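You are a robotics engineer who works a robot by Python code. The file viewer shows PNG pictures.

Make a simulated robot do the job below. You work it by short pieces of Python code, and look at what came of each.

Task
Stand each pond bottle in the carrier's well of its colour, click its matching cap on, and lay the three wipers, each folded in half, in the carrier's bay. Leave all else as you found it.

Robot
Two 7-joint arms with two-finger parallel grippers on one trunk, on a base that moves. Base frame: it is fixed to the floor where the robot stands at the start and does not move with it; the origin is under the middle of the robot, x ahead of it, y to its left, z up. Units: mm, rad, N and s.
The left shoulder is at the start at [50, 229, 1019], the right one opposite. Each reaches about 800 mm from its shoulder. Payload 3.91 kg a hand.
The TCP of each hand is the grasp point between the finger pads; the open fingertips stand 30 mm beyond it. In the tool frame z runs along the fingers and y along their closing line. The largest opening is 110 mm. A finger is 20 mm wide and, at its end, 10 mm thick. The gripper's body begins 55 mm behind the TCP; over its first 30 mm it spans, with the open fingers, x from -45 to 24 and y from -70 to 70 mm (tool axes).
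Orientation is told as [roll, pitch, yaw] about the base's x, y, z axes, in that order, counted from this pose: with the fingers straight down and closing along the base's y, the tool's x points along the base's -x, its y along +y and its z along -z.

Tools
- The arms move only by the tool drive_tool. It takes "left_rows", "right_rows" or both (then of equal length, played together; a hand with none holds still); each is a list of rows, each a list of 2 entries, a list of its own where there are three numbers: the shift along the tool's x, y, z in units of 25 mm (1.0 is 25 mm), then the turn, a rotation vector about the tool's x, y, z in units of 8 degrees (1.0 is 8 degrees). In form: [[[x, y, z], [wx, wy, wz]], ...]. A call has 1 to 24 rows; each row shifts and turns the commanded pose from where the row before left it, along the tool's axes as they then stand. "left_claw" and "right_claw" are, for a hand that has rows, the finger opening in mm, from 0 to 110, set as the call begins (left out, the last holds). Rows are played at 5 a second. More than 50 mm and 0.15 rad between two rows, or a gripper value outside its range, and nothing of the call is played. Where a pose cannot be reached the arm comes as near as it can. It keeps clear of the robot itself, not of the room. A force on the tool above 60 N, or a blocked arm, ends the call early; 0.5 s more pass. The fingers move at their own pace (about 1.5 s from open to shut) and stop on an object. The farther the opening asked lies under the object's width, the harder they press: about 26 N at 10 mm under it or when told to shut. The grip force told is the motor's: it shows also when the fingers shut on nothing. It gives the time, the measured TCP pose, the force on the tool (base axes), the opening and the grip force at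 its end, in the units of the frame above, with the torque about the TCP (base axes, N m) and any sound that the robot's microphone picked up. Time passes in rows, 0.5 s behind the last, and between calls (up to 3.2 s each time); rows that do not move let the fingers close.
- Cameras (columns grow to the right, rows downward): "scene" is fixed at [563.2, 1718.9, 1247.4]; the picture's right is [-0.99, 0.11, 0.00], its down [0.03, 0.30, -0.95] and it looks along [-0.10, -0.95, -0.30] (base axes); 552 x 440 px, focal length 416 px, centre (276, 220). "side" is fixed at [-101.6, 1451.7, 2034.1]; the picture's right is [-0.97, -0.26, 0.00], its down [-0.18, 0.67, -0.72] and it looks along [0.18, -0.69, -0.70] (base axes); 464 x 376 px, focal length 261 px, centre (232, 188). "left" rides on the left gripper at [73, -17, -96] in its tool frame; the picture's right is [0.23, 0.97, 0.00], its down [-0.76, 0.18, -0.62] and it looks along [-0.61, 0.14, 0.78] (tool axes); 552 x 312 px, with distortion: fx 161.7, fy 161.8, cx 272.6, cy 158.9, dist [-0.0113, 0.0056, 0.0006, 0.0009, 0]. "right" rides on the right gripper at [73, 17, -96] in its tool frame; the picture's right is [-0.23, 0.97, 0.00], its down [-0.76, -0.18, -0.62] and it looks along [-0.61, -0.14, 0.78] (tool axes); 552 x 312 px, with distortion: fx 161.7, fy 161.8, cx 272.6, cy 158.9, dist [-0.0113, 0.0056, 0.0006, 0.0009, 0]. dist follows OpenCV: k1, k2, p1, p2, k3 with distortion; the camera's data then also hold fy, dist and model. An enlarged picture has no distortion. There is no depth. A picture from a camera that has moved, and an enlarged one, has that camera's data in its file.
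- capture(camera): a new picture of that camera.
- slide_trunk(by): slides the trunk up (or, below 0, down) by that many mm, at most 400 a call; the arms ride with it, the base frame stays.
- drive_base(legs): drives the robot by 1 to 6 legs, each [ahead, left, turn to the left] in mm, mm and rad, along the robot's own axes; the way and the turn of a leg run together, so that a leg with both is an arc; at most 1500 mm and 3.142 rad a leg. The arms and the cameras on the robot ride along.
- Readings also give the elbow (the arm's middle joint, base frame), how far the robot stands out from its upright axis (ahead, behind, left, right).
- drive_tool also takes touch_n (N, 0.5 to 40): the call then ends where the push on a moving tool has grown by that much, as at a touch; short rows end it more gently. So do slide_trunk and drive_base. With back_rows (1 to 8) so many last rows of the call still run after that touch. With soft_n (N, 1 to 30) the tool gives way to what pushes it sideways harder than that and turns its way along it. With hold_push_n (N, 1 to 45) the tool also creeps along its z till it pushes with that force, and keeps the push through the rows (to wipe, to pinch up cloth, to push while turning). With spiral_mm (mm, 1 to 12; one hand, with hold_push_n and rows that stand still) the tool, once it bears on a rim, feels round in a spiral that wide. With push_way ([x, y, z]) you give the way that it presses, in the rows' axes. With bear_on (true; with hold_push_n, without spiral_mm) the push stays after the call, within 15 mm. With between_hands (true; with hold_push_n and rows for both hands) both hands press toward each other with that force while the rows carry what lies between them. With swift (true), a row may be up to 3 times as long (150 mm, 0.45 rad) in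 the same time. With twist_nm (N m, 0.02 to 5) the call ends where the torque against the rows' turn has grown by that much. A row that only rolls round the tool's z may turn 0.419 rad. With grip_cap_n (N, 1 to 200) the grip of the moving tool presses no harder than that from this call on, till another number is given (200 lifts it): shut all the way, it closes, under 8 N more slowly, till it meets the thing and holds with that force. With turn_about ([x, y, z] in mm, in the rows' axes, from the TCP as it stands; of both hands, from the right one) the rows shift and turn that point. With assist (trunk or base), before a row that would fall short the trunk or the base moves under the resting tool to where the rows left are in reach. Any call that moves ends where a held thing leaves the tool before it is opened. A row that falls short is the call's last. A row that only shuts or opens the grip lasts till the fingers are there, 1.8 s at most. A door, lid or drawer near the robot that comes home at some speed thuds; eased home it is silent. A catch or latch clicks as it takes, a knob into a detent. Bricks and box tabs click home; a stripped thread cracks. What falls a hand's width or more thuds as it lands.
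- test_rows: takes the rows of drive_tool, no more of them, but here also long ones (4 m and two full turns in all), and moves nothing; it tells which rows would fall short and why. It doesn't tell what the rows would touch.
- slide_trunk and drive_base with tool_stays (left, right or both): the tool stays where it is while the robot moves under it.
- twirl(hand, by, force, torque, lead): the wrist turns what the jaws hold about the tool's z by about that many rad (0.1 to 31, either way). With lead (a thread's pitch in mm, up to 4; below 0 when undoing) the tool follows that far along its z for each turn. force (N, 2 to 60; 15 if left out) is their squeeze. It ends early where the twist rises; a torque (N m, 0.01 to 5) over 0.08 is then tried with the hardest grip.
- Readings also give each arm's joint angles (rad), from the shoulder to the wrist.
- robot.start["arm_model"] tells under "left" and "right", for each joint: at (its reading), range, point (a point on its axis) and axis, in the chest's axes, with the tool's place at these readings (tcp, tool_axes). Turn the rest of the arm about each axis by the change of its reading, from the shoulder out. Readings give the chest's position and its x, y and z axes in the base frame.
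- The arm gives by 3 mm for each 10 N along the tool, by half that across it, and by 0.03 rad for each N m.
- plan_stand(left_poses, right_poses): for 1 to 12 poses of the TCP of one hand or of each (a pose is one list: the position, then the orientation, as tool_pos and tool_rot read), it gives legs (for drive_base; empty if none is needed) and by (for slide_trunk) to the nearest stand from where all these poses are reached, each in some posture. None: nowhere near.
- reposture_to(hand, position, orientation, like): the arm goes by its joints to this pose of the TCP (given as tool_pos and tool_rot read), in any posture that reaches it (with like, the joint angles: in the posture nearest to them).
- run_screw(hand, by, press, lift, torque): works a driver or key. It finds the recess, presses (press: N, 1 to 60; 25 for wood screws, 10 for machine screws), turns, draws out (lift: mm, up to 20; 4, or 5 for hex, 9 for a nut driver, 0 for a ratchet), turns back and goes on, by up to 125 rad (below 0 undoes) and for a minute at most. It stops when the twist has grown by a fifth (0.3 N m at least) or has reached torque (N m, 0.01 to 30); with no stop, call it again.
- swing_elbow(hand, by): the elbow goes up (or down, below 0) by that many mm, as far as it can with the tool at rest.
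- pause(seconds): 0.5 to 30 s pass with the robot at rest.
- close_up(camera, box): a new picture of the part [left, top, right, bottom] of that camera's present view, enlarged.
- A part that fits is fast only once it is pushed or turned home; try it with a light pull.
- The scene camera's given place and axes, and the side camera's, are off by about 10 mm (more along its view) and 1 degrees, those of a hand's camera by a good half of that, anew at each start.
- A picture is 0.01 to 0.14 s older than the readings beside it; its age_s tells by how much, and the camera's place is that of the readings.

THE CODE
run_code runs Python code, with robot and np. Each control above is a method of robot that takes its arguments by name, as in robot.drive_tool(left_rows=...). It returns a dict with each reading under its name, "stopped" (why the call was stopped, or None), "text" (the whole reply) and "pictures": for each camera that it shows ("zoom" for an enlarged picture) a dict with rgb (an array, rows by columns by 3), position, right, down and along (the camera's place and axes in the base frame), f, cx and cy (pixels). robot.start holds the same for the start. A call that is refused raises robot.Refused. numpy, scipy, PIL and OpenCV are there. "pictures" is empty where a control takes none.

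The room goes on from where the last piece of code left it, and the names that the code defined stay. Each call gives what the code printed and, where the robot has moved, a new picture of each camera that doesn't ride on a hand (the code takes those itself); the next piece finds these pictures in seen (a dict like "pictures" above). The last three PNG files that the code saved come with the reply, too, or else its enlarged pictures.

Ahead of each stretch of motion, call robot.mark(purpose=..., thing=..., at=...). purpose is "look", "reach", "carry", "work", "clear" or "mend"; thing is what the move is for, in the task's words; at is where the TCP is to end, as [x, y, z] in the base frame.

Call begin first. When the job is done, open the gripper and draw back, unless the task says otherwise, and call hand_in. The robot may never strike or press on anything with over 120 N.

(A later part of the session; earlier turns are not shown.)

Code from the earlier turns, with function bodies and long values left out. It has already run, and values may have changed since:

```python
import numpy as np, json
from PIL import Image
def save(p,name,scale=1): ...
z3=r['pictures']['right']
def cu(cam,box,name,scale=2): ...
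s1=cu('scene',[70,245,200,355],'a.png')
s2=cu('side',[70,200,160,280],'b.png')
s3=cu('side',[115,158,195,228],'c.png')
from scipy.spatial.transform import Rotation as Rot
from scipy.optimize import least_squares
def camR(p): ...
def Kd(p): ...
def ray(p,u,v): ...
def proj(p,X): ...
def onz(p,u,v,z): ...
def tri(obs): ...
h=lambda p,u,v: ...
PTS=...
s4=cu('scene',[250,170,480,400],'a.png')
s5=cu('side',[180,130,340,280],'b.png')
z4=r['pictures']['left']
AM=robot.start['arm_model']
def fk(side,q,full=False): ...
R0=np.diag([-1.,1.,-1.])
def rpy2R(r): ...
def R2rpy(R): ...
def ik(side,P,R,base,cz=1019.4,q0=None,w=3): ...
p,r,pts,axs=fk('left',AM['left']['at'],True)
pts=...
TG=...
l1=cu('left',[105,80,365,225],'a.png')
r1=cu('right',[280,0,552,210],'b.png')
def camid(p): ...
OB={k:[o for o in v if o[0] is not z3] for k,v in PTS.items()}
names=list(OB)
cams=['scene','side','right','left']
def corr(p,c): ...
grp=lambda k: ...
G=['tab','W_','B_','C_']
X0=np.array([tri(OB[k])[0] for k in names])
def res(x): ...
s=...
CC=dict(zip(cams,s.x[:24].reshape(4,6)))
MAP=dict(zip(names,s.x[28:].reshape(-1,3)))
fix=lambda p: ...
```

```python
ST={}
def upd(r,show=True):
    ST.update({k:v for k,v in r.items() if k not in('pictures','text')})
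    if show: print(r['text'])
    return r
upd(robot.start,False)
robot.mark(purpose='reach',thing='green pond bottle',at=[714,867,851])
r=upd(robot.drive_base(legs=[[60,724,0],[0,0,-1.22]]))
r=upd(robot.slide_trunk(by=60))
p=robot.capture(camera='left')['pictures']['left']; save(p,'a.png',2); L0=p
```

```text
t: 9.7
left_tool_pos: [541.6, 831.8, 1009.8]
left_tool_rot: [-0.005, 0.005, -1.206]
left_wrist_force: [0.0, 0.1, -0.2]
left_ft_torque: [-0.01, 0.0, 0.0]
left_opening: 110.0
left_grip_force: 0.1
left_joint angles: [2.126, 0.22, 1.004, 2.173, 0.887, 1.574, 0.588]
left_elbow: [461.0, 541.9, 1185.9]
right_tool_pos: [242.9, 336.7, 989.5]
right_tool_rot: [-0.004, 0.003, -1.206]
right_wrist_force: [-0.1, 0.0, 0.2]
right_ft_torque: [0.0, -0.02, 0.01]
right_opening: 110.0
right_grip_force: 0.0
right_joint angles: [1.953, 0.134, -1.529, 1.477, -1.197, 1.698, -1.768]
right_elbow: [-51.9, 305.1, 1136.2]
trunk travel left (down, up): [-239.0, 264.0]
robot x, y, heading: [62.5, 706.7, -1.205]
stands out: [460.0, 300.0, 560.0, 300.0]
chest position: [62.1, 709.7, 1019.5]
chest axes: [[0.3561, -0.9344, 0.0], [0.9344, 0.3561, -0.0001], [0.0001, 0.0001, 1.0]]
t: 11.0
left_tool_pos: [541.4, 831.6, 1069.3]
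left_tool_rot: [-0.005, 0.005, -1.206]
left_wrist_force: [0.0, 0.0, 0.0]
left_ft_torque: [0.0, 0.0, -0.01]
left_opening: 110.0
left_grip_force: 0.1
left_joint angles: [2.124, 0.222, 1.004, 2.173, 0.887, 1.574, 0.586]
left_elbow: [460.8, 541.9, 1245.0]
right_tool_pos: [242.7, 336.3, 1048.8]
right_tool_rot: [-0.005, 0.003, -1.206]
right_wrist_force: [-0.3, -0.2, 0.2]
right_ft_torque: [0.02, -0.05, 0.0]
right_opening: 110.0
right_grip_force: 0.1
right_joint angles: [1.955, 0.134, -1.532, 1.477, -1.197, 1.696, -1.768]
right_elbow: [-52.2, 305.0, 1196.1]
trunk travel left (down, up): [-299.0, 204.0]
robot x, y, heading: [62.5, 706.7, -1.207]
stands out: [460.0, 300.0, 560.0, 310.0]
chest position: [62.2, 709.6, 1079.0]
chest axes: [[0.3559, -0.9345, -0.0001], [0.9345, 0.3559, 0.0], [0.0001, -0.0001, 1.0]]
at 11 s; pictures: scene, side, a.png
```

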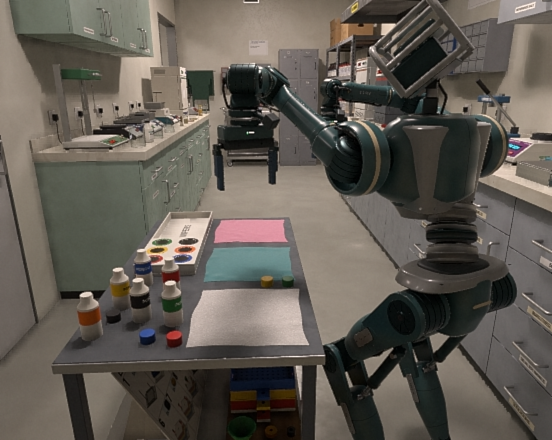

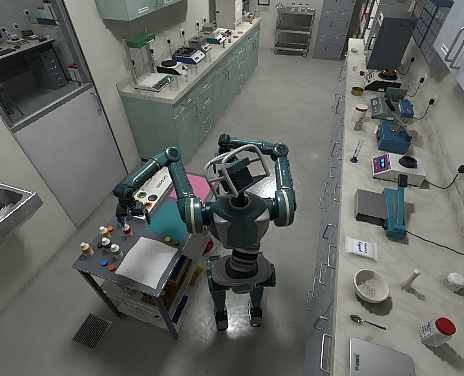

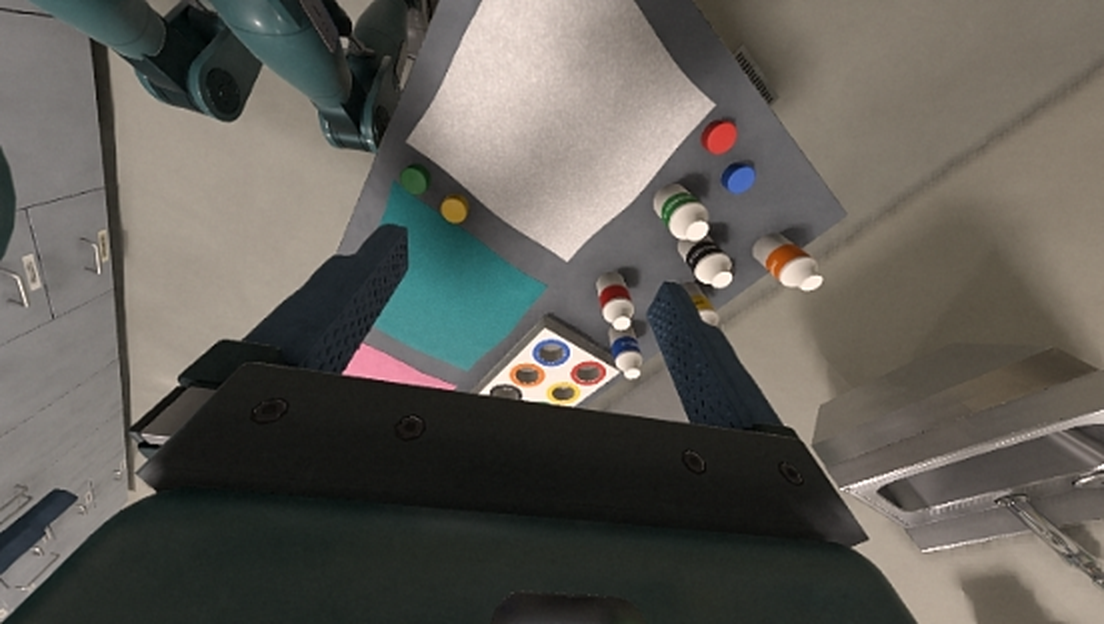

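```python
def toolpose(side):
    return np.array(ST[side+'_tool_pos'],float), rpy2R(ST[side+'_tool_rot'])
def hcu(side,box,name=None,scale=2):
    r=robot.close_up(camera=side,box=[int(round(b)) for b in box]); z=dict(r['pictures']['zoom'])
    z['side']=side; z['tp'],z['tR']=toolpose(side)
    if name: save(z,name,scale)
    return z
A1=hcu('left',[310,50,440,160],'a.png')
A2=hcu('left',[230,125,370,205],'b.png')
A3=hcu('left',[150,55,300,160],'c.png')
for z in (A1,A2,A3): print(z['f'],z['cx'],z['cy'],z['position'],z['rgb'].shape)
tp,tR=toolpose('left'); print((A1['position']-tp)@tR, np.round(tR.T@camR(A1),4).tolist())
print(ST['left_tool_pos'],ST['left_tool_rot'],type(ST['left_tool_pos']),repr(A1['right']*1000))
```

```text
460.1 -16.1 311.4 [ 499.1  893.5 1166.7] (315, 552, 3)
634.5 168.1 133.3 [ 499.1  893.5 1166.7] (315, 552, 3)
480.7 419.0 311.3 [ 499.1  893.5 1166.7] (315, 552, 3)
[ 73.4 -17.9 -96.9] [[0.2259, -0.7609, -0.6083], [0.9741, 0.1765, 0.1411], [-0.0, -0.6245, 0.7811]]
[541.4, 831.6, 1069.3] [-0.005, 0.005, -1.206] <class 'list'> array([829.4, 558.6,  -3.7])
at 11 s; pictures: a.png, b.png, c.png
```

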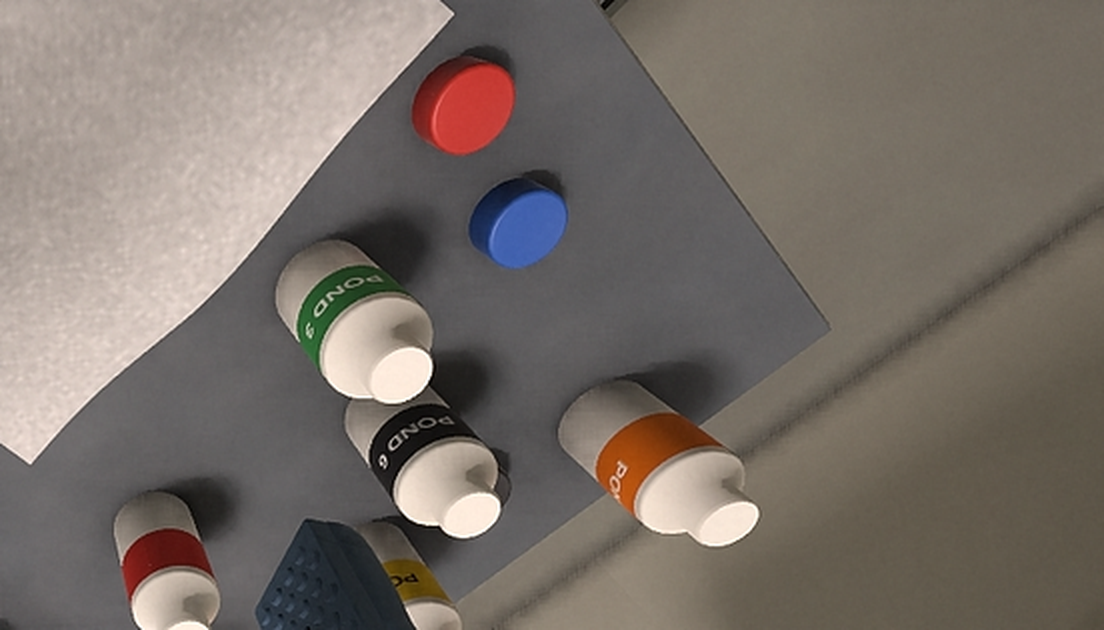

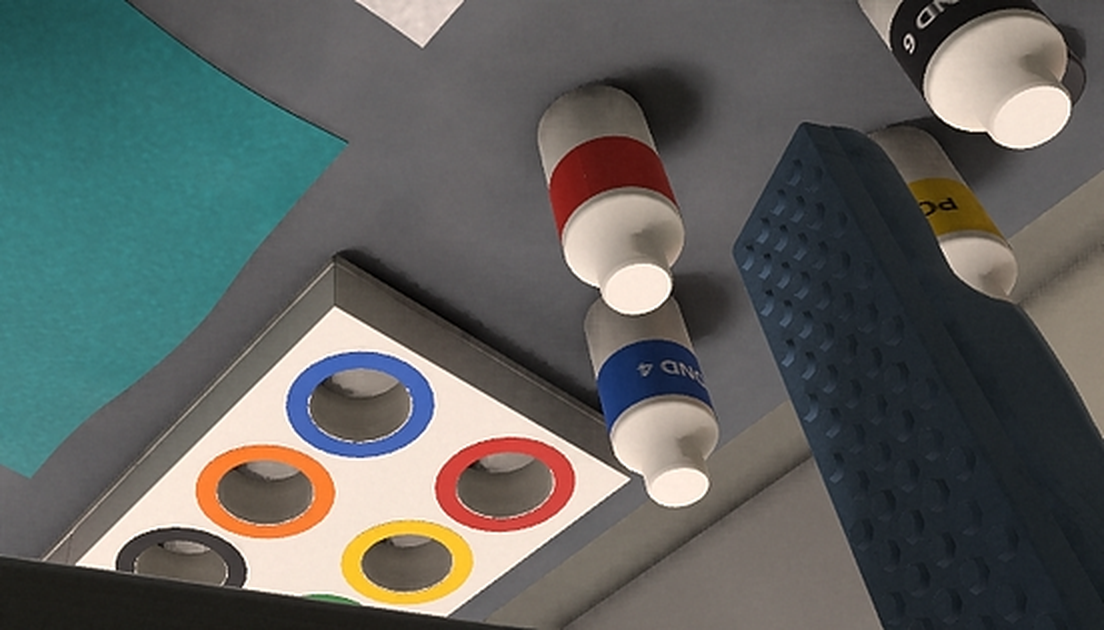

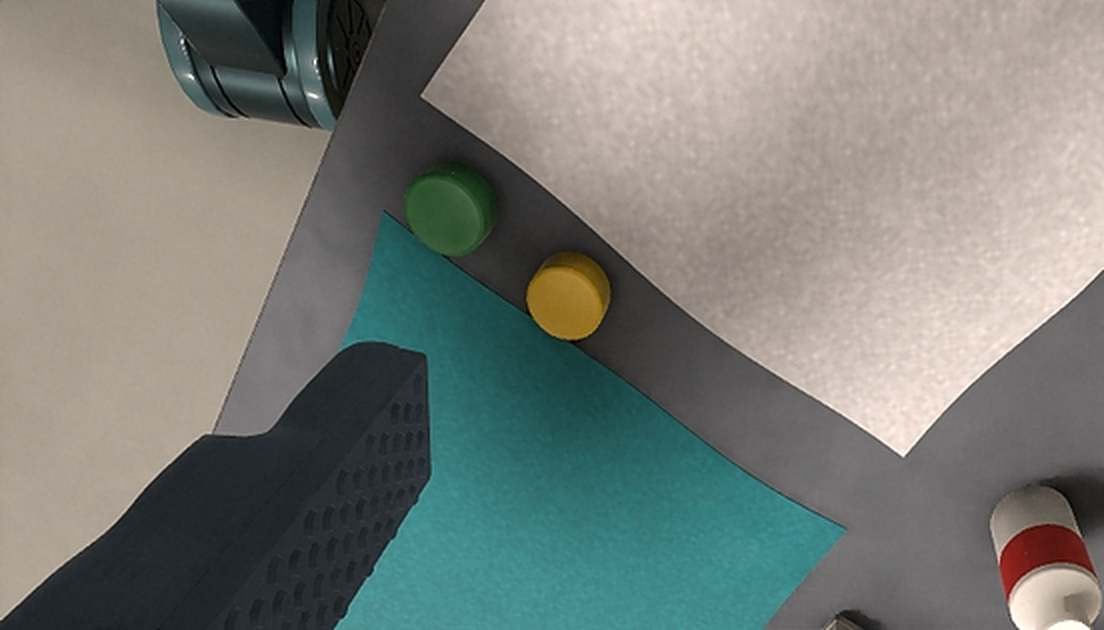

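```python
from scipy.ndimage import map_coordinates, gaussian_filter
from PIL import ImageDraw
# pixel convention: continuous coords, pixel i covers [i,i+1]
def pin(p,X):
    Xc=(np.atleast_2d(X)-p['position'])@camR(p)
    return np.c_[p['cx']+p['f']*Xc[:,0]/Xc[:,2], p['cy']+p['f']*Xc[:,1]/Xc[:,2]]
def circ(C,r,a,R=np.eye(3)): return np.array(C)+np.c_[r*np.cos(a),r*np.sin(a),0*a]@R.T
def overlay(p,curves,name,scale=2,pts=None,crop=None):
    im=Image.fromarray(p['rgb'].astype(np.uint8)); im=im.resize((im.width*scale,im.height*scale),Image.BICUBIC); d=ImageDraw.Draw(im)
    for X in curves:
        uv=pin(p,X)*scale
        for u,v in uv: d.point((u,v),fill=(255,0,255))
    if pts is not None:
        for u,v in pts*scale: d.ellipse((u-1,v-1,u+1,v+1),fill=(0,255,255))
    if crop: im=im.crop([c*scale for c in crop])
    im.save(name)
def edges(p,uv,n,w,sign=0):
    g=p.setdefault('_g',gaussian_filter(p['rgb'].astype(float),(0.6,0.6,0)))
    s=np.arange(-w-1,w+1.01,.25); P=uv[:,None,:]+s[None,:,None]*n[:,None,:]
    V=np.stack([map_coordinates(g[...,c],[P[...,1]-.5,P[...,0]-.5],order=1,mode='nearest') for c in range(3)],-1)
    D=V[:,8:]-V[:,:-8]; sc=s[4:-4]
    M=np.linalg.norm(D,axis=-1) if sign==0 else np.maximum(sign*D.sum(-1)/1.73,0)
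    M=M*np.exp(-.5*(sc/(1.5*w))**2)
    i=M.argmax(1); m=M.max(1)
    W=np.where((np.abs(sc[None]-sc[i][:,None])<1.3),np.maximum(M-.6*m[:,None],0),0); d=(W*sc).sum(1)/(W.sum(1)+1e-9)
    H,Wd=g.shape[:2]; ok=(m>12)&(i>0)&(i<len(sc)-1)&(uv[:,0]>2)&(uv[:,0]<Wd-2)&(uv[:,1]>2)&(uv[:,1]<H-2)
    return d,ok
def camang(p,C): d=p['position']-np.array(C); return np.arctan2(d[1],d[0])
def halfvis(p,C,r): d=np.linalg.norm((p['position']-np.array(C))[:2]); return np.arccos(min(r/d,.999))
b5=cu('scene',[70,285,122,345],'a.png')
q=fix(b5); B=MAP['B_orange']; a=np.linspace(0,2*np.pi,200)
overlay(q,[circ([B[0],B[1],z],r,a) for z,r in ((836.3,12),(820,12),(808,21.5),(803,21.5),(775,21.5),(741,21))],'a.png')
c5=cu('scene',[130,320,190,355],'b.png'); q=fix(c5)
overlay(q,[circ([*MAP[k][:2],z],r,a) for k in('C_blue','C_red') for z,r in ((757.2,16),(739.5,16.5))],'b.png')
```

```text
a.png {'position': [563.2, 1718.9, 1247.4], 'right': [-0.9942, 0.1072, 0.0], 'down': [0.0321, 0.298, -0.954], 'along': [-0.1023, -0.9485, -0.2997], 'f': 3053.7, 'cx': 1596.0, 'cy': -476.7, 'age_s': 0.085} (440, 552, 3)
b.png {'position': [563.2, 1718.9, 1247.4], 'right': [-0.9942, 0.1072, 0.0], 'down': [0.0321, 0.298, -0.954], 'along': [-0.1023, -0.9485, -0.2997], 'f': 3831.0, 'cx': 1343.2, 'cy': -861.0, 'age_s': 0.085} (440, 552, 3)
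at 11 s; pictures: a.png, b.png
```

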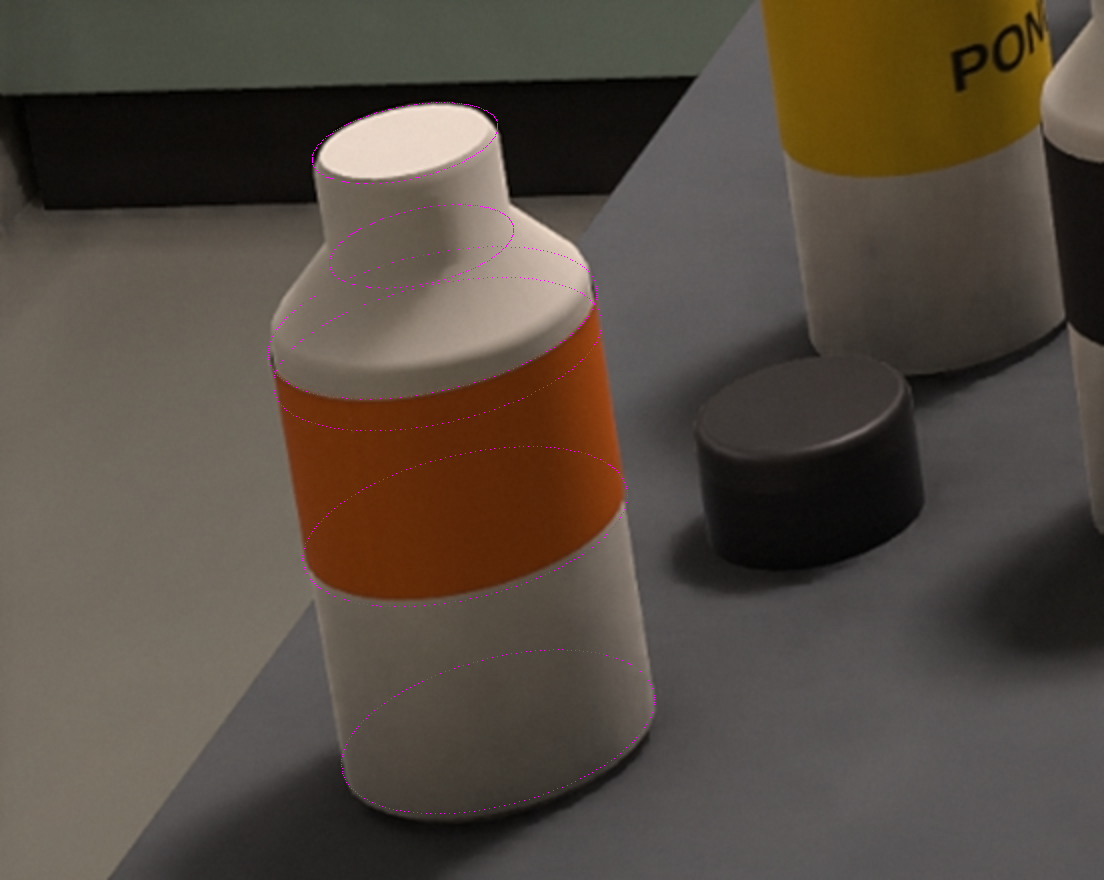

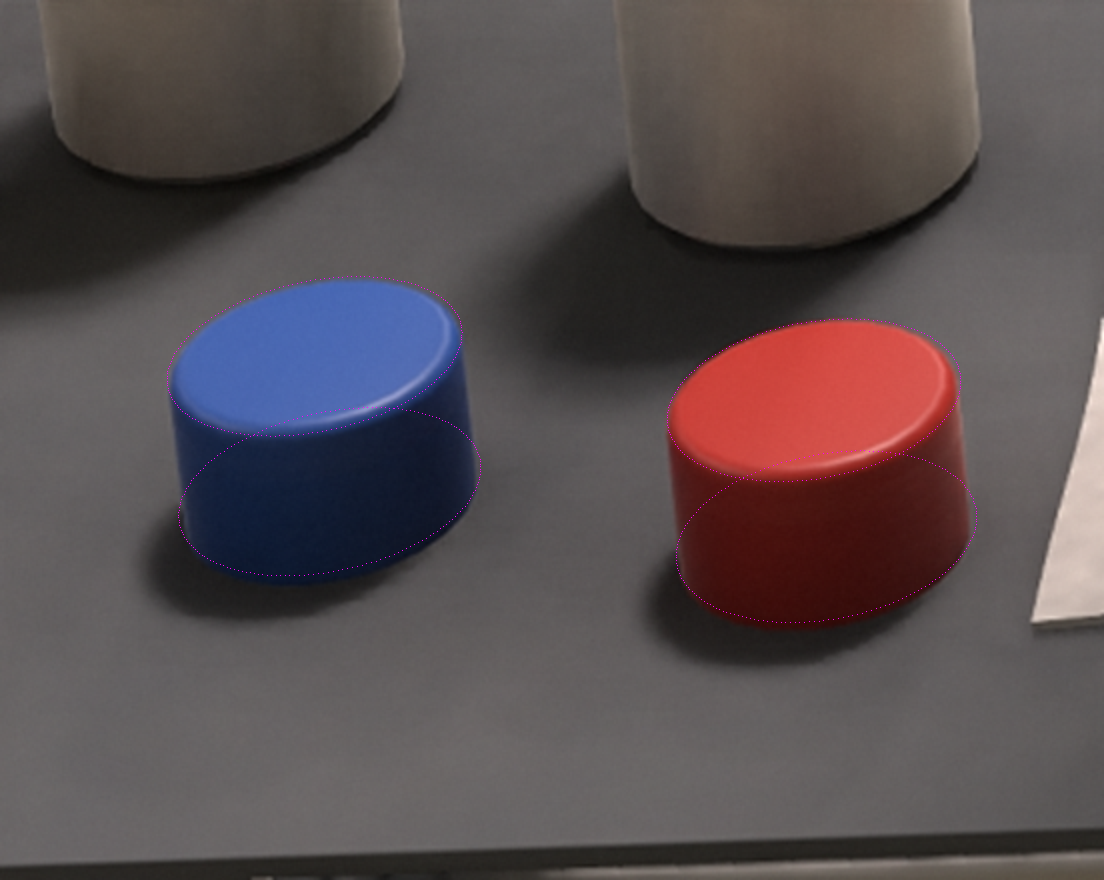

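```python
DIM=dict(rt=11.3,rb=21.1,d1=28.3,d2=60.3,ro=31.5,ri=22.3,rc=15.7,hc=18.5)
HC={'left':np.zeros(6),'right':np.zeros(6)}   # hand-camera correction in tool axes
def cor(p,c=None,pe=None):
    if 'side' not in p: return fix(p)
    c=HC[p['side']] if c is None else c
    d=np.r_[p['tR']@c[:3],p['tR']@c[3:]]
    if pe is not None: d=d+pe
    q=corr(p,d); return q
def feats(kind,D=None):
    D=D or DIM
    if kind=='B': return [('top',D['rt'],0,'all',-1),('b1',D['rb'],-D['d1'],'near',0),('b2',D['rb'],-D['d2'],'near',0)]
    if kind=='W': return [('o',D['ro'],0,'all',0)]
    if kind=='C': return [('far',D['rc'],-.5,'far',0),('bot',16.0,-D['hc'],'near',0)]
def tiltR(t): return Rot.from_rotvec([t[0],t[1],0]).as_matrix()
def detect(q,kind,C,w,t=(0,0),use=None,mask=None):
    out=[]; R=tiltR(t)
    for i,(nm,r,dz,arc,sg) in enumerate(feats(kind)):
        if use and nm not in use: continue
        c=np.array(C)+R[:,2]*dz; a0=camang(q,c); hv=halfvis(q,c,r)
        a={'all':np.linspace(0,2*np.pi,90,endpoint=False),'near':a0+np.linspace(-hv+.15,hv-.15,45),'far':a0+np.linspace(hv+.1,2*np.pi-hv-.1,50)}[arc]
        uv=pin(q,circ(c,r,a,R)); tg=pin(q,circ(c,r,a+.01,R))-uv; n=np.c_[tg[:,1],-tg[:,0]]; n/=np.linalg.norm(n,axis=1)[:,None]
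        n*=np.sign(((uv-pin(q,c))*n).sum(1))[:,None]
        d,ok=edges(q,uv,n,w,sg); P=uv+d[:,None]*n
        if mask is not None: ok&=mask(P)
        out.append((i,P[ok]))
    return out
def rays(q,P):
    return np.c_[(P[:,0]-q['cx'])/q['f'],(P[:,1]-q['cy'])/q['f'],np.ones(len(P))]@camR(q).T
def eres(q,kind,C,det,t=(0,0),D=None):
    F=feats(kind,D); R=tiltR(t); out=[np.zeros(0)]
    for i,P in det:
        if not len(P): continue
        _,r,dz,_,_=F[i]; c=np.array(C)+R[:,2]*dz
        d=rays(q,P)@R; o=(q['position']-c)@R; X=o+d*(-o[2]/d[:,2])[:,None]
        rad=np.hypot(X[:,0],X[:,1]); u=X[:,:2]/rad[:,None]; dn=d/np.linalg.norm(d,axis=1)[:,None]
        k=np.abs(dn[:,2])/np.sqrt(dn[:,2]**2+(dn[:,:2]*u).sum(1)**2)
        out.append((rad-r)*k)
    return np.concatenate(out)
def fitobj(p,kind,C0,free=(0,1),w0=10,use=None,t=(0,0),mask=None,q=None):
    q=q or cor(p); x=np.r_[np.array(C0,float),t]; free=list(free); sc=np.array([1,1,1,.01,.01])
    for w in (w0,max(w0/2,3),3,2):
        det=detect(q,kind,x[:3],w,x[3:],use,mask)
        def f(v):
            y=x.copy(); y[free]=v; return eres(q,kind,y[:3],det,y[3:])
        s=least_squares(f,x[free],loss='cauchy',f_scale=.15+w*.03,x_scale=sc[free]); x[free]=s.x
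    return dict(C=x[:3],t=x[3:],det=det,rms=float(np.median(np.abs(s.fun))),n=len(s.fun),q=q,kind=kind,p=p)
def showfit(fs,name,scale=2):
    a=np.linspace(0,2*np.pi,120); cv=[];P=[]
    for f in fs:
        R=tiltR(f['t'])
        cv+=[circ(f['C']+R[:,2]*dz,r,a,R) for _,r,dz,_,_ in feats(f['kind'])]; P+=[p for _,p in f['det']]
    overlay(fs[0]['q'],cv,name,scale,np.vstack(P))
FITS=[]
for p,ks,nm in ((A1,['B_green','B_black','B_orange','C_red','C_blue'],'a.png'),(A2,['B_red','B_blue','W_blue','W_red','W_orange','W_yellow'],'b.png'),(A3,['C_green','C_yellow'],'c.png')):
    fs=[]
    for k in ks:
        f=fitobj(p,k[0],MAP[k],w0=10); f['key']=k; fs.append(f); print(k,f['C'],f['C']-MAP[k],round(f['rms'],2),f['n'])
    showfit(fs,nm); FITS+=fs
```

```text
B_green [712.4 866.3 836.6] [-1.5 -1.2  0. ] 0.3 176
B_black [785.2 842.1 836.4] [-2.3 -1.6  0. ] 0.27 178
B_orange [878.3 899.4 836.2] [-2. -2.  0.] 0.24 169
C_red [699.3 948.6 757.2] [-2.2  0.5  0. ] 0.13 93
C_blue [756.5 932.9 756.9] [-2.4 -0.   0. ] 0.14 93
B_red [732.1 725.7 836.2] [-2.9 -2.1  0. ] 0.22 179
B_blue [812.6 660.9 835.9] [-3.3 -2.2  0. ] 0.19 177
W_blue [722.6 576.8 773.9] [-2.6 -3.1  0. ] 0.26 90
W_red [806.5 571.9 773.5] [-2.3 -2.6  0. ] 0.22 90
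W_orange [718.5 507.6 773.9] [-4.2 -3.4  0. ] 0.31 90
W_yellow [809.4 509.1 773.4] [3.  3.9 0. ] 0.64 45
C_green [427.8 709.4 757.2] [-6.5 -0.2  0. ] 0.11 64
C_yellow [483.4 703.2 757.3] [-5.8 -0.3  0. ] 0.21 95
at 11 s; pictures: a.png, b.png, c.png
```

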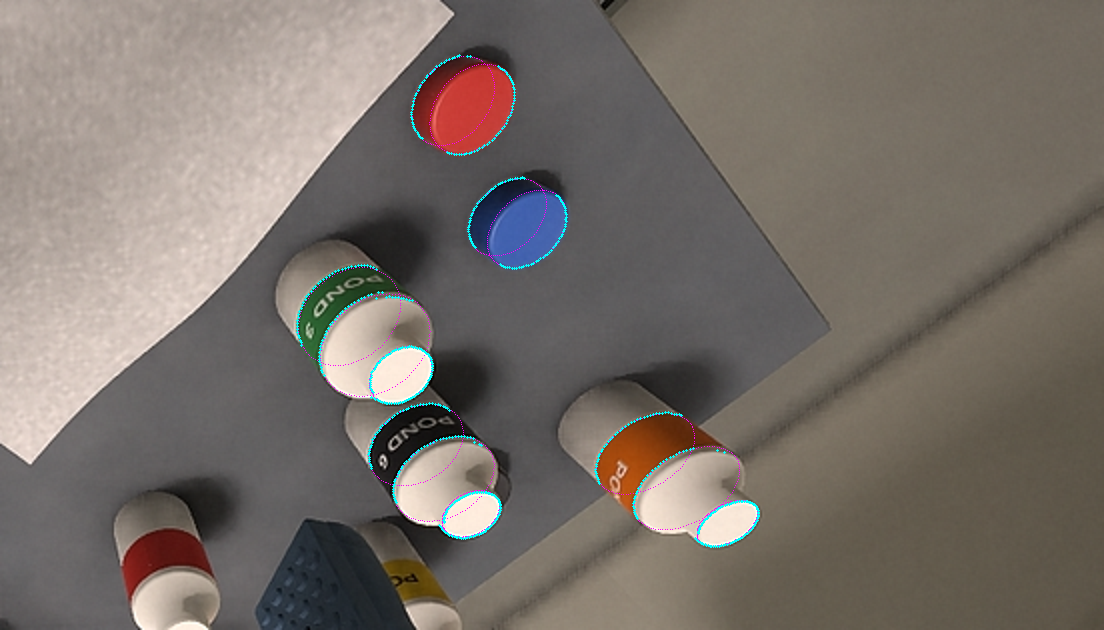

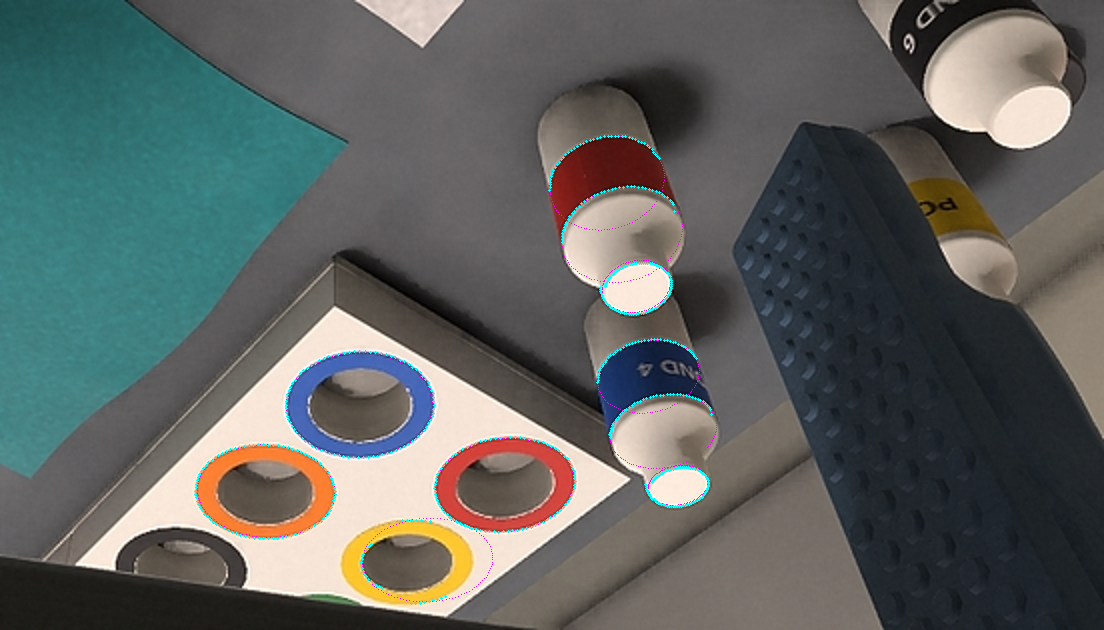

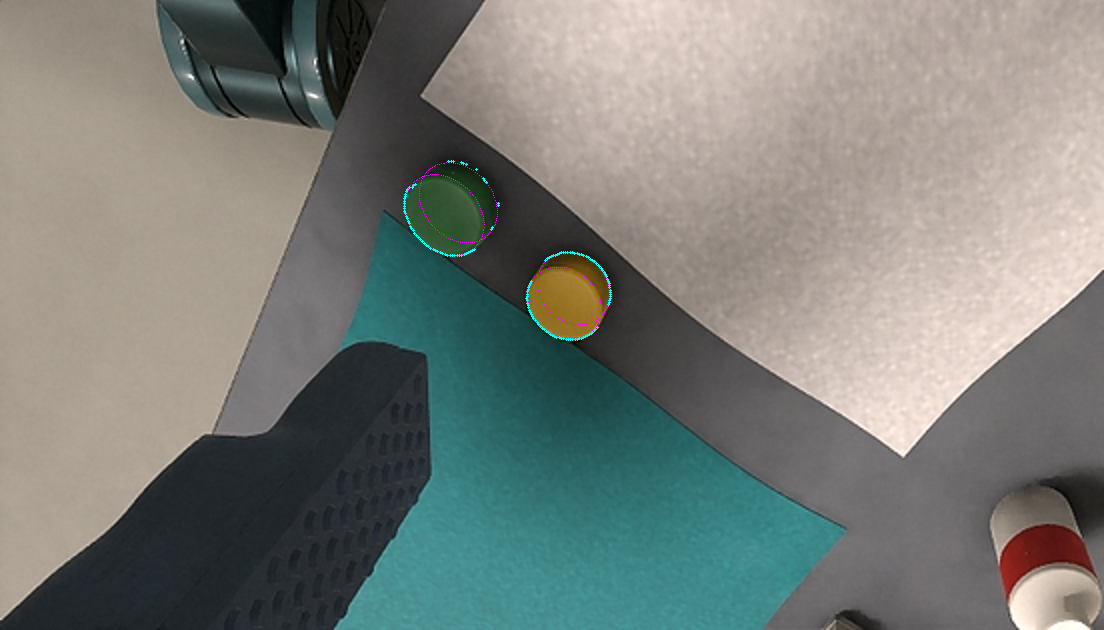

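```python
from scipy.spatial.transform import Slerp
def smooth_path(W,rad=40):
    W=[np.array(w,float) for w in W]; pts=[W[0]]
    for i in range(1,len(W)-1):
        a,b,c=W[i-1],W[i],W[i+1]; la,lc=np.linalg.norm(b-a),np.linalg.norm(c-b)
        ri=rad[i-1] if isinstance(rad,(list,tuple)) else rad
        ra=min(ri,la*(1 if i==1 else .5)); rc=min(ri,lc*(1 if i==len(W)-2 else .5))
        p0=b+(a-b)/la*ra; p2=b+(c-b)/lc*rc
        for t in np.linspace(0,1,20): pts.append((1-t)**2*p0+2*t*(1-t)*b+t*t*p2)
    pts.append(W[-1]); return np.array(pts)
def profile(n):
    k=np.arange(n); v=np.minimum(np.minimum((k+1)/3,(n-k)/3.5),1); return np.cumsum(v)/v.sum()
def plan(side,W,R1=None,step=40,rad=40,n=None,rot=(0,1),start=None):
    p0,Ra=start or toolpose(side); R1=Ra if R1 is None else R1
    pts=smooth_path([p0]+list(W),rad); s=np.r_[0,np.cumsum(np.linalg.norm(np.diff(pts,axis=0),axis=1))]
    ang=np.linalg.norm(Rot.from_matrix(Ra.T@R1).as_rotvec())/(rot[1]-rot[0])
    if n is None:
        n=1
        while n<24 and (np.diff(np.r_[0,profile(n)]).max()*s[-1]>step or np.diff(np.r_[0,profile(n)]).max()*ang>.12): n+=1
    u=profile(n); P=np.c_[[np.interp(u*s[-1],s,pts[:,i]) for i in range(3)]].T
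    Rs=Slerp([0,1],Rot.from_matrix([Ra,R1]))(np.clip((u-rot[0])/(rot[1]-rot[0]),0,1)).as_matrix()
    return P,Rs
def torows(side,P,Rs,start=None):
    p,R=start or toolpose(side); rows=[]
    for pp,RR in zip(P,Rs):
        rows.append([(R.T@(pp-p)/25).tolist(),(Rot.from_matrix(R.T@RR).as_rotvec()/np.radians(8)).tolist()]); p,R=pp,RR
    return rows
def brief(r,side='left'):
    for s in ([side] if side!='both' else ['left','right']):
        print(s[0].upper(),'t',r['t'],'pos',r[s+'_tool_pos'],'rot',r[s+'_tool_rot'],'F',r[s+'_wrist_force'],'T',r[s+'_ft_torque'],'open',r[s+'_opening'],'grip',r[s+'_grip_force'],'q',np.round(r[s+'_joint angles'],2).tolist())
    known=('left_','right_','t:','trunk travel','robot x','stands out','chest ')
    ex=[l for l in r['text'].split('\n') if not l.startswith(known)]
    if ex or r['stopped']: print('  !!',r['stopped'],ex)
def go(side,W,R1=None,claw=None,step=40,rad=40,n=None,rot=(0,1),test=False,pre=0,post=0,**kw):
    P,Rs=plan(side,W,R1,step,rad,n,rot); rows=[Z0]*pre+torows(side,P,Rs)+[Z0]*post
    if test: print(robot.test_rows(**{side+'_rows':rows})['text']); return
    a={side+'_rows':rows}
    if claw is not None: a[side+'_claw']=claw
    r=upd(robot.drive_tool(**a,**kw),False); brief(r,side); return r
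Z0=[[0,0,0],[0,0,0]]
def claw(side,w,n=1,**kw):
    r=upd(robot.drive_tool(**{side+'_rows':[Z0]*n,side+'_claw':w},**kw),False); brief(r,side); return r
YAW=-1.206; RV=rpy2R([0,0,YAW])
def look(side,X,half=45,name=None):
    tp,tR=toolpose(side); c=dict(CAM0[side]); c['position']=tp+tR@c['off']; c['right'],c['down'],c['along']=(tR@c['Rt']).T
    uv=proj(c,X); u,v=(uv.min(0)+uv.max(0))/2; hh=max(half,(uv[:,1].max()-uv[:,1].min())/2+6); hw=max(hh,(uv[:,0].max()-uv[:,0].min())/2+6)
    return hcu(side,[max(u-hw,0),max(v-hh,0),min(u+hw,552),min(v+hh,312)],name)
tp,tR=toolpose('left')
CAM0={'left':dict(f=161.7,fy=161.8,cx=272.6,cy=158.9,dist=z4['dist'],off=(A1['position']-tp)@tR,Rt=tR.T@camR(A1))}
tp,tR=np.array(robot.start['right_tool_pos']),rpy2R(robot.start['right_tool_rot'])
CAM0['right']=dict(f=161.7,fy=161.8,cx=272.6,cy=158.9,dist=z4['dist'],off=(z3['position']-tp)@tR,Rt=tR.T@camR(z3))
def fingerpic(side,sg,name):
    tp,tR=toolpose(side); w=ST[side+'_opening']/2
    return look(side,tp+np.array([[10,sg*w,30],[-10,sg*w,30]])@tR.T,26,name)
F1=fingerpic('left',1,'f1.png'); F2=fingerpic('left',-1,'f2.png')
robot.mark(purpose='reach',thing='green pond bottle',at=[712,866,853])
go('left',[[712,866,960],[712,866,895]],RV,claw=48,rad=70)
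Bg=look('left',[[712,866,840],[712,866,740]],45)
f=fitobj(Bg,'B',[712.4,866.3,836.3],w0=16); print(f['C'],f['rms'],f['n']); showfit([f],'a.png')
```

```text
L t 13.3 pos [712.2, 866.3, 895.4] rot [-0.002, -0.002, -1.206] F [-0.3, 0.0, -0.1] T [0.02, -0.04, 0.01] open 47.7 grip 0.1 q [1.96, 0.67, 1.6, 1.68, 1.28, 1.28, 0.84]
  !! None ["left joints allow a turn about the tool's z of: [4.538, -2.094]"]
[712.6 867.  836.3] 0.08877343753176986 104
at 13 s; pictures: scene, side, f1.png, f2.png, a.png
```

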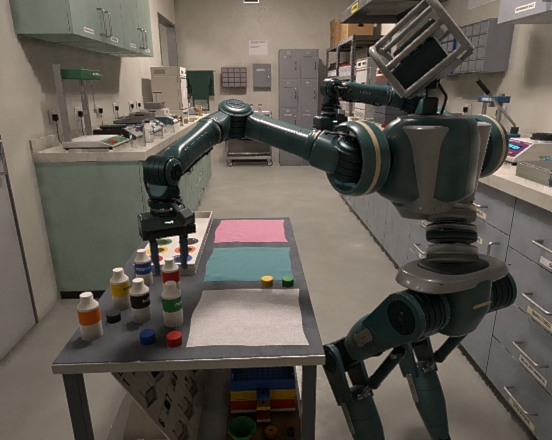

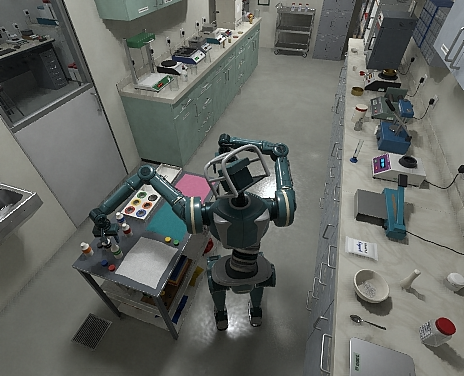

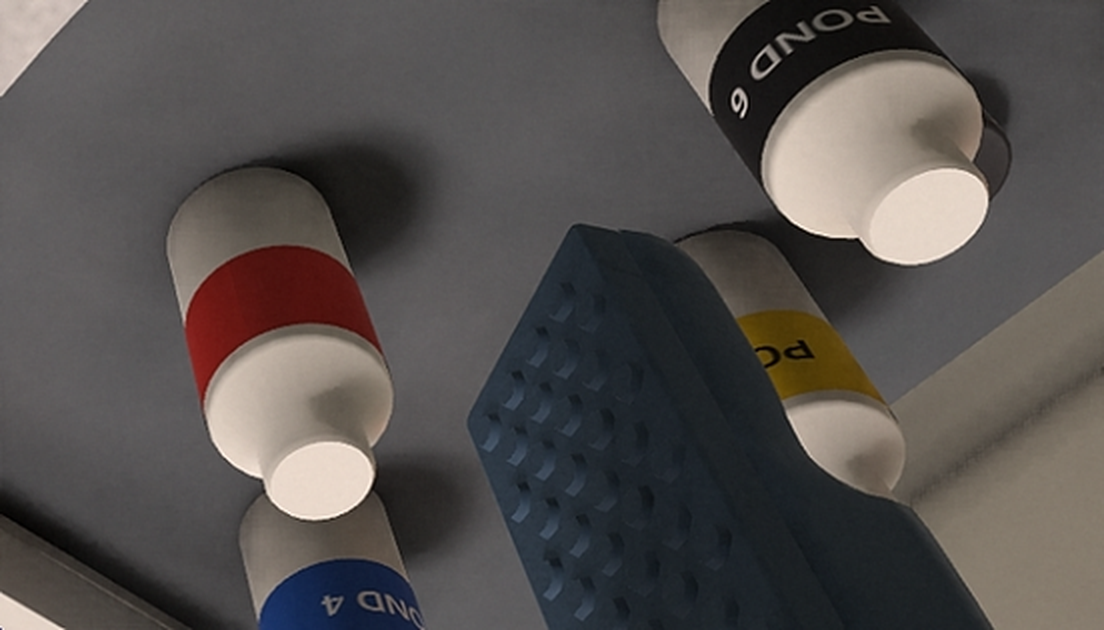

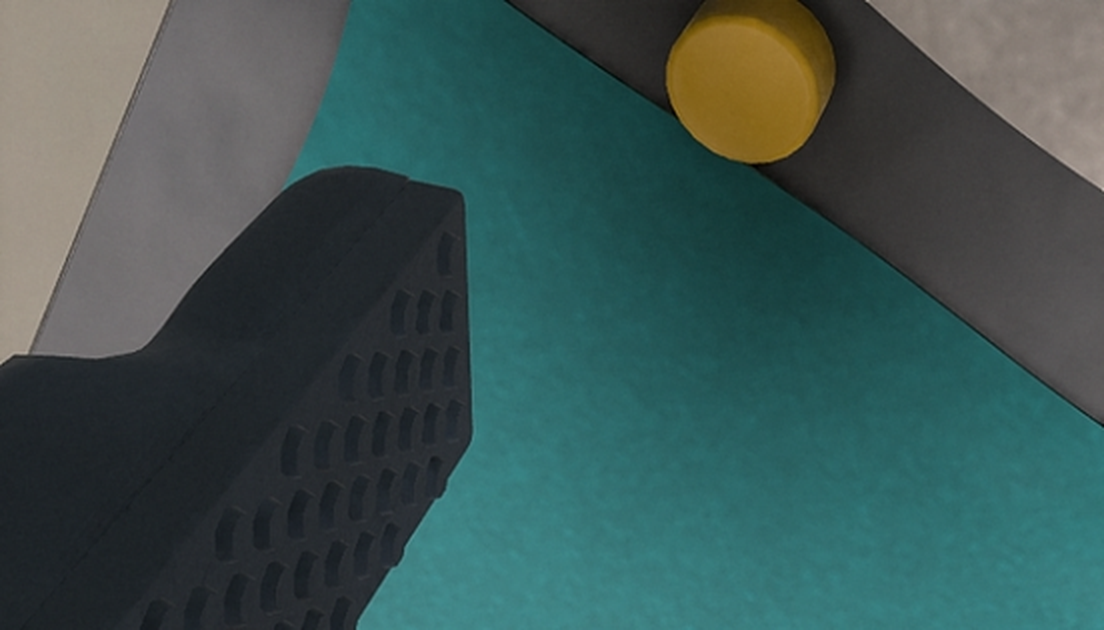

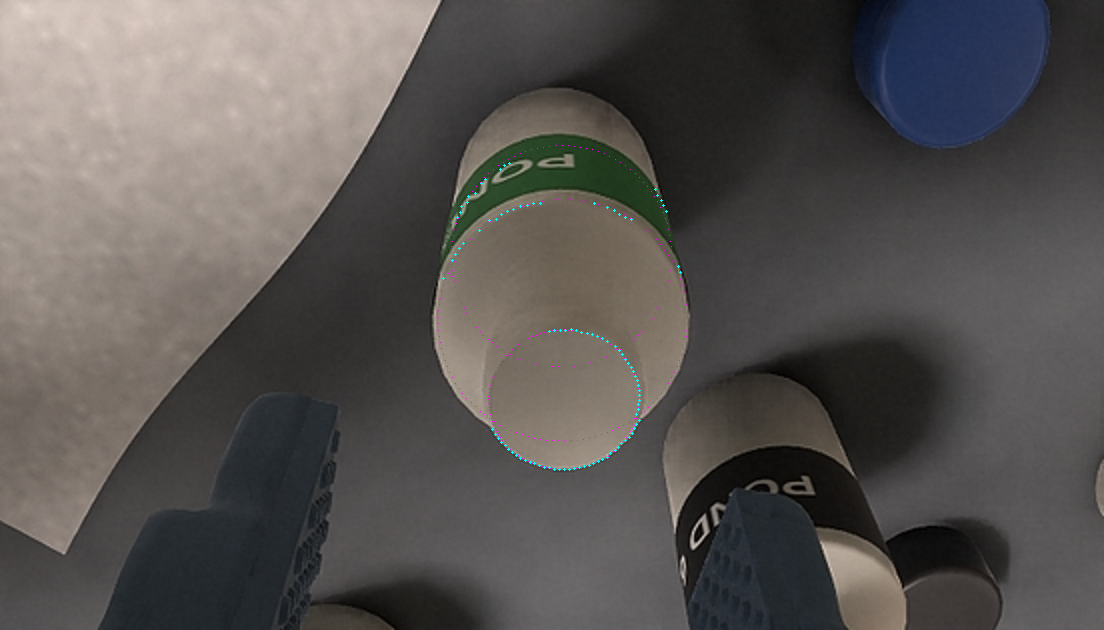

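```python
tp,tR=toolpose('left'); w=ST['left_opening']/2
F3=look('left',tp+np.array([[10,w,30],[-10,w,30],[10,-w,30],[-10,-w,30]])@tR.T,26,'f1.png'); F3['w']=w; F1['w']=F2['w']=55
Bw=hcu('left',[200,20,460,200],'b.png')
fs=[fitobj(Bg,'B',[712.4,866.3,836.3],w0=14,use=u) for u in (['top'],['b1'],['b2'])]
for f in fs: print(f['C'],f['rms'],f['n'])
f=fitobj(Bg,'B',[712.6,869,836.3],free=(0,1,2),w0=14); print(f['C'],f['rms'],f['n']); showfit([f],'a.png')
```

```text
[712.6 867.  836.3] 0.06220695608608798 64
[711.5 868.2 836.3] 0.07568123762434008 45
[713.1 868.5 836.3] 0.24053162152043944 26
[710.5 869.5 842.1] 0.09490817813779873 142
at 13 s; pictures: f1.png, b.png, a.png
```

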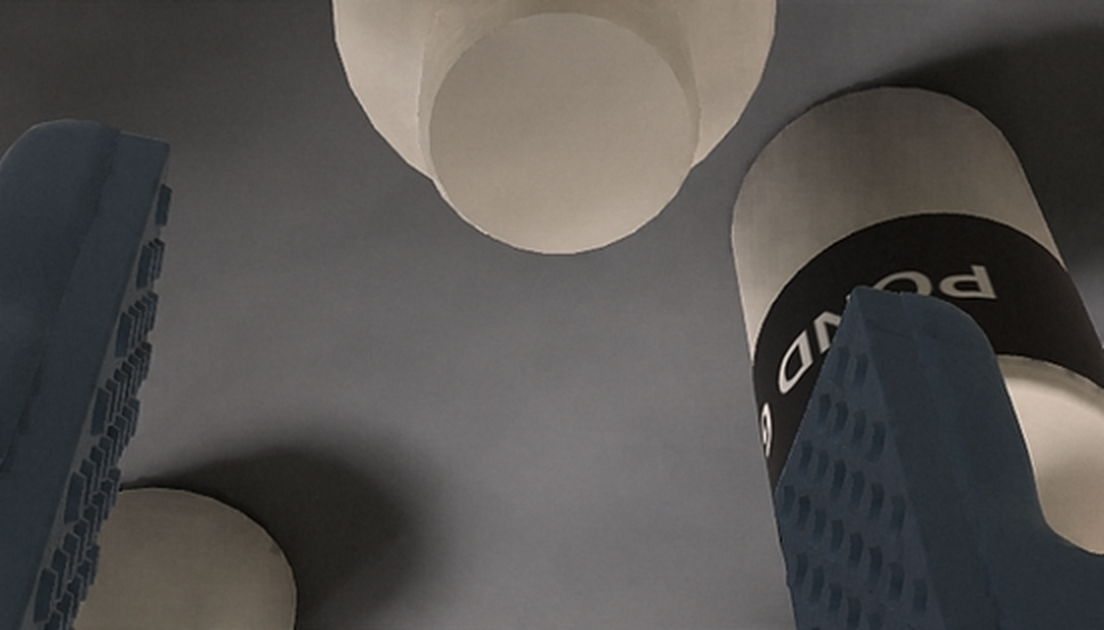

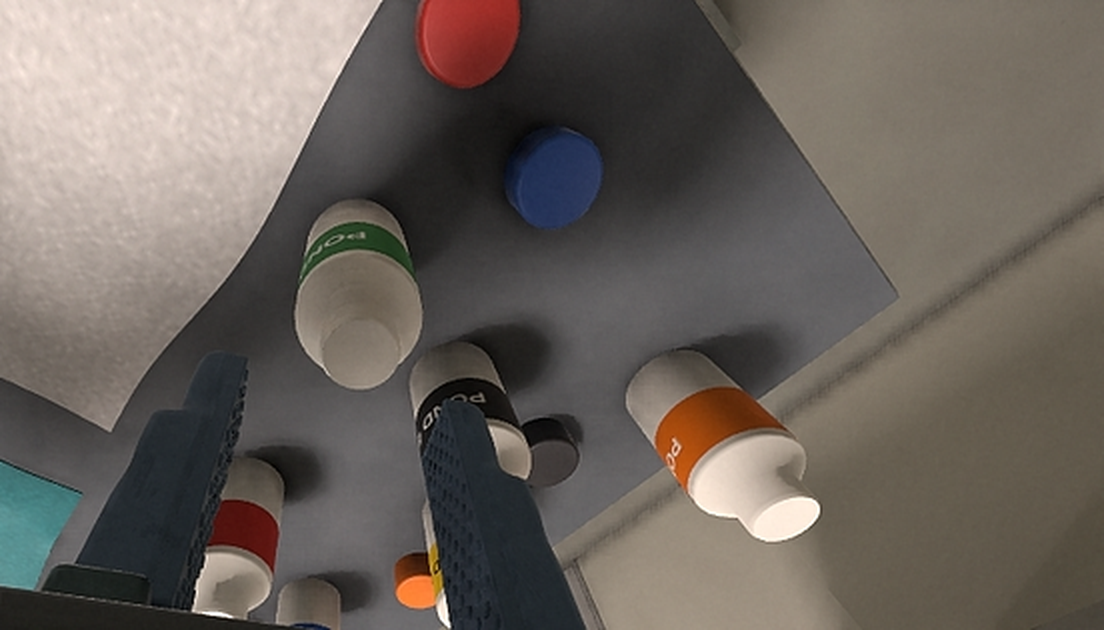

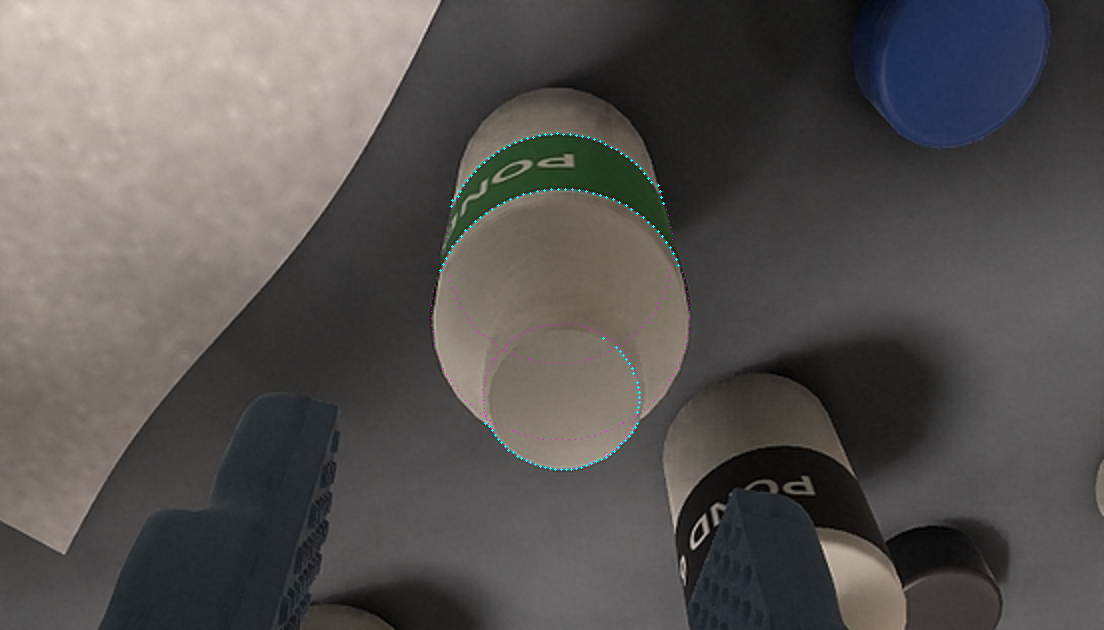

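```python
def addfits(p,ks,name=None,w0=10,free=(0,1),C=None):
    fs=[]
    for k in ks:
        f=fitobj(p,k[0],MAP[k] if C is None else C[k],w0=w0,free=free); f['key']=k; fs.append(f); print(k,f['C'],round(f['rms'],2),f['n'])
    if name: showfit(fs,name)
    return fs
FITS=[f for f in FITS if f['key'] not in('W_yellow','C_green')]
f['key']='B_green'; FITS.append(f)
for k in MAP:
    if k[:2] in('B_','C_','W_'): MAP[k]=MAP[k]+[-2,-1.5,0]
FITS+=addfits(A2,['W_yellow'],w0=5)
FITS+=addfits(Bw,['B_orange','C_blue'],'a.png',free=(0,1,2),C={'B_orange':[875,900,840],'C_blue':[756,933,760]})
for k in MAP:
    if k[:2] in('B_','C_','W_'): MAP[k]=MAP[k]-[-2,-1.5,0]
FITS+=addfits(s1,['B_orange','B_yellow','B_black','B_green','B_blue','C_blue','C_red','W_orange','W_yellow'],'b.png',w0=4)
FITS+=addfits(b5,['B_orange'],w0=5)+addfits(c5,['C_blue','C_red'],w0=5)
FITS+=addfits(s2,['B_orange','B_yellow','B_black','B_green','B_blue','B_red','C_blue','C_red'],'c.png',w0=3)
FITS+=addfits(s3,['W_'+c for c in('green','black','yellow','orange','red','blue')],w0=3)
```

```text
W_yellow [802.3 502.6 773.4] 0.23 90
B_orange [876.2 902.2 840. ] 0.07 174
C_blue [756.  935.2 759.8] 0.08 76
B_orange [880.3 901.2 836.2] 0.22 178
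B_yellow [846.1 780.6 836.1] 0.18 173
B_black [787.5 843.7 836.4] 0.15 178
B_green [714.  867.4 836.6] 0.2 179
B_blue [815.8 663.  835.9] 0.17 169
C_blue [758.9 932.4 756.9] 0.22 86
C_red [701.8 948.4 757.2] 0.21 95
W_orange [722.6 511.2 773.9] 0.1 90
W_yellow [806.2 505.8 773.4] 0.08 90
B_orange [880.2 901.5 836.2] 0.18 176
C_blue [759.  932.3 756.9] 0.09 62
C_red [701.7 948.6 757.2] 0.09 75
B_orange [880.8 900.9 836.2] 0.12 168
B_yellow [846.7 780.1 836.1] 0.14 171
B_black [787.9 843.6 836.4] 0.15 180
B_green [714.3 867.5 836.6] 0.18 180
B_blue [816.3 662.7 835.9] 0.13 178
B_red [735.6 727.3 836.2] 0.14 180
C_blue [759.3 933.4 756.9] 0.12 93
C_red [702.2 948.6 757.2] 0.09 95
W_green [802.5 435.6 773.6] 0.19 90
W_black [718.7 440.7 774.1] 0.13 90
W_yellow [806.7 505.1 773.4] 0.14 90
W_orange [722.9 510.3 773.9] 0.17 90
W_red [810.7 574.9 773.5] 0.15 90
W_blue [726.9 580.1 773.9] 0.18 90
at 13 s; pictures: a.png, b.png, c.png
```

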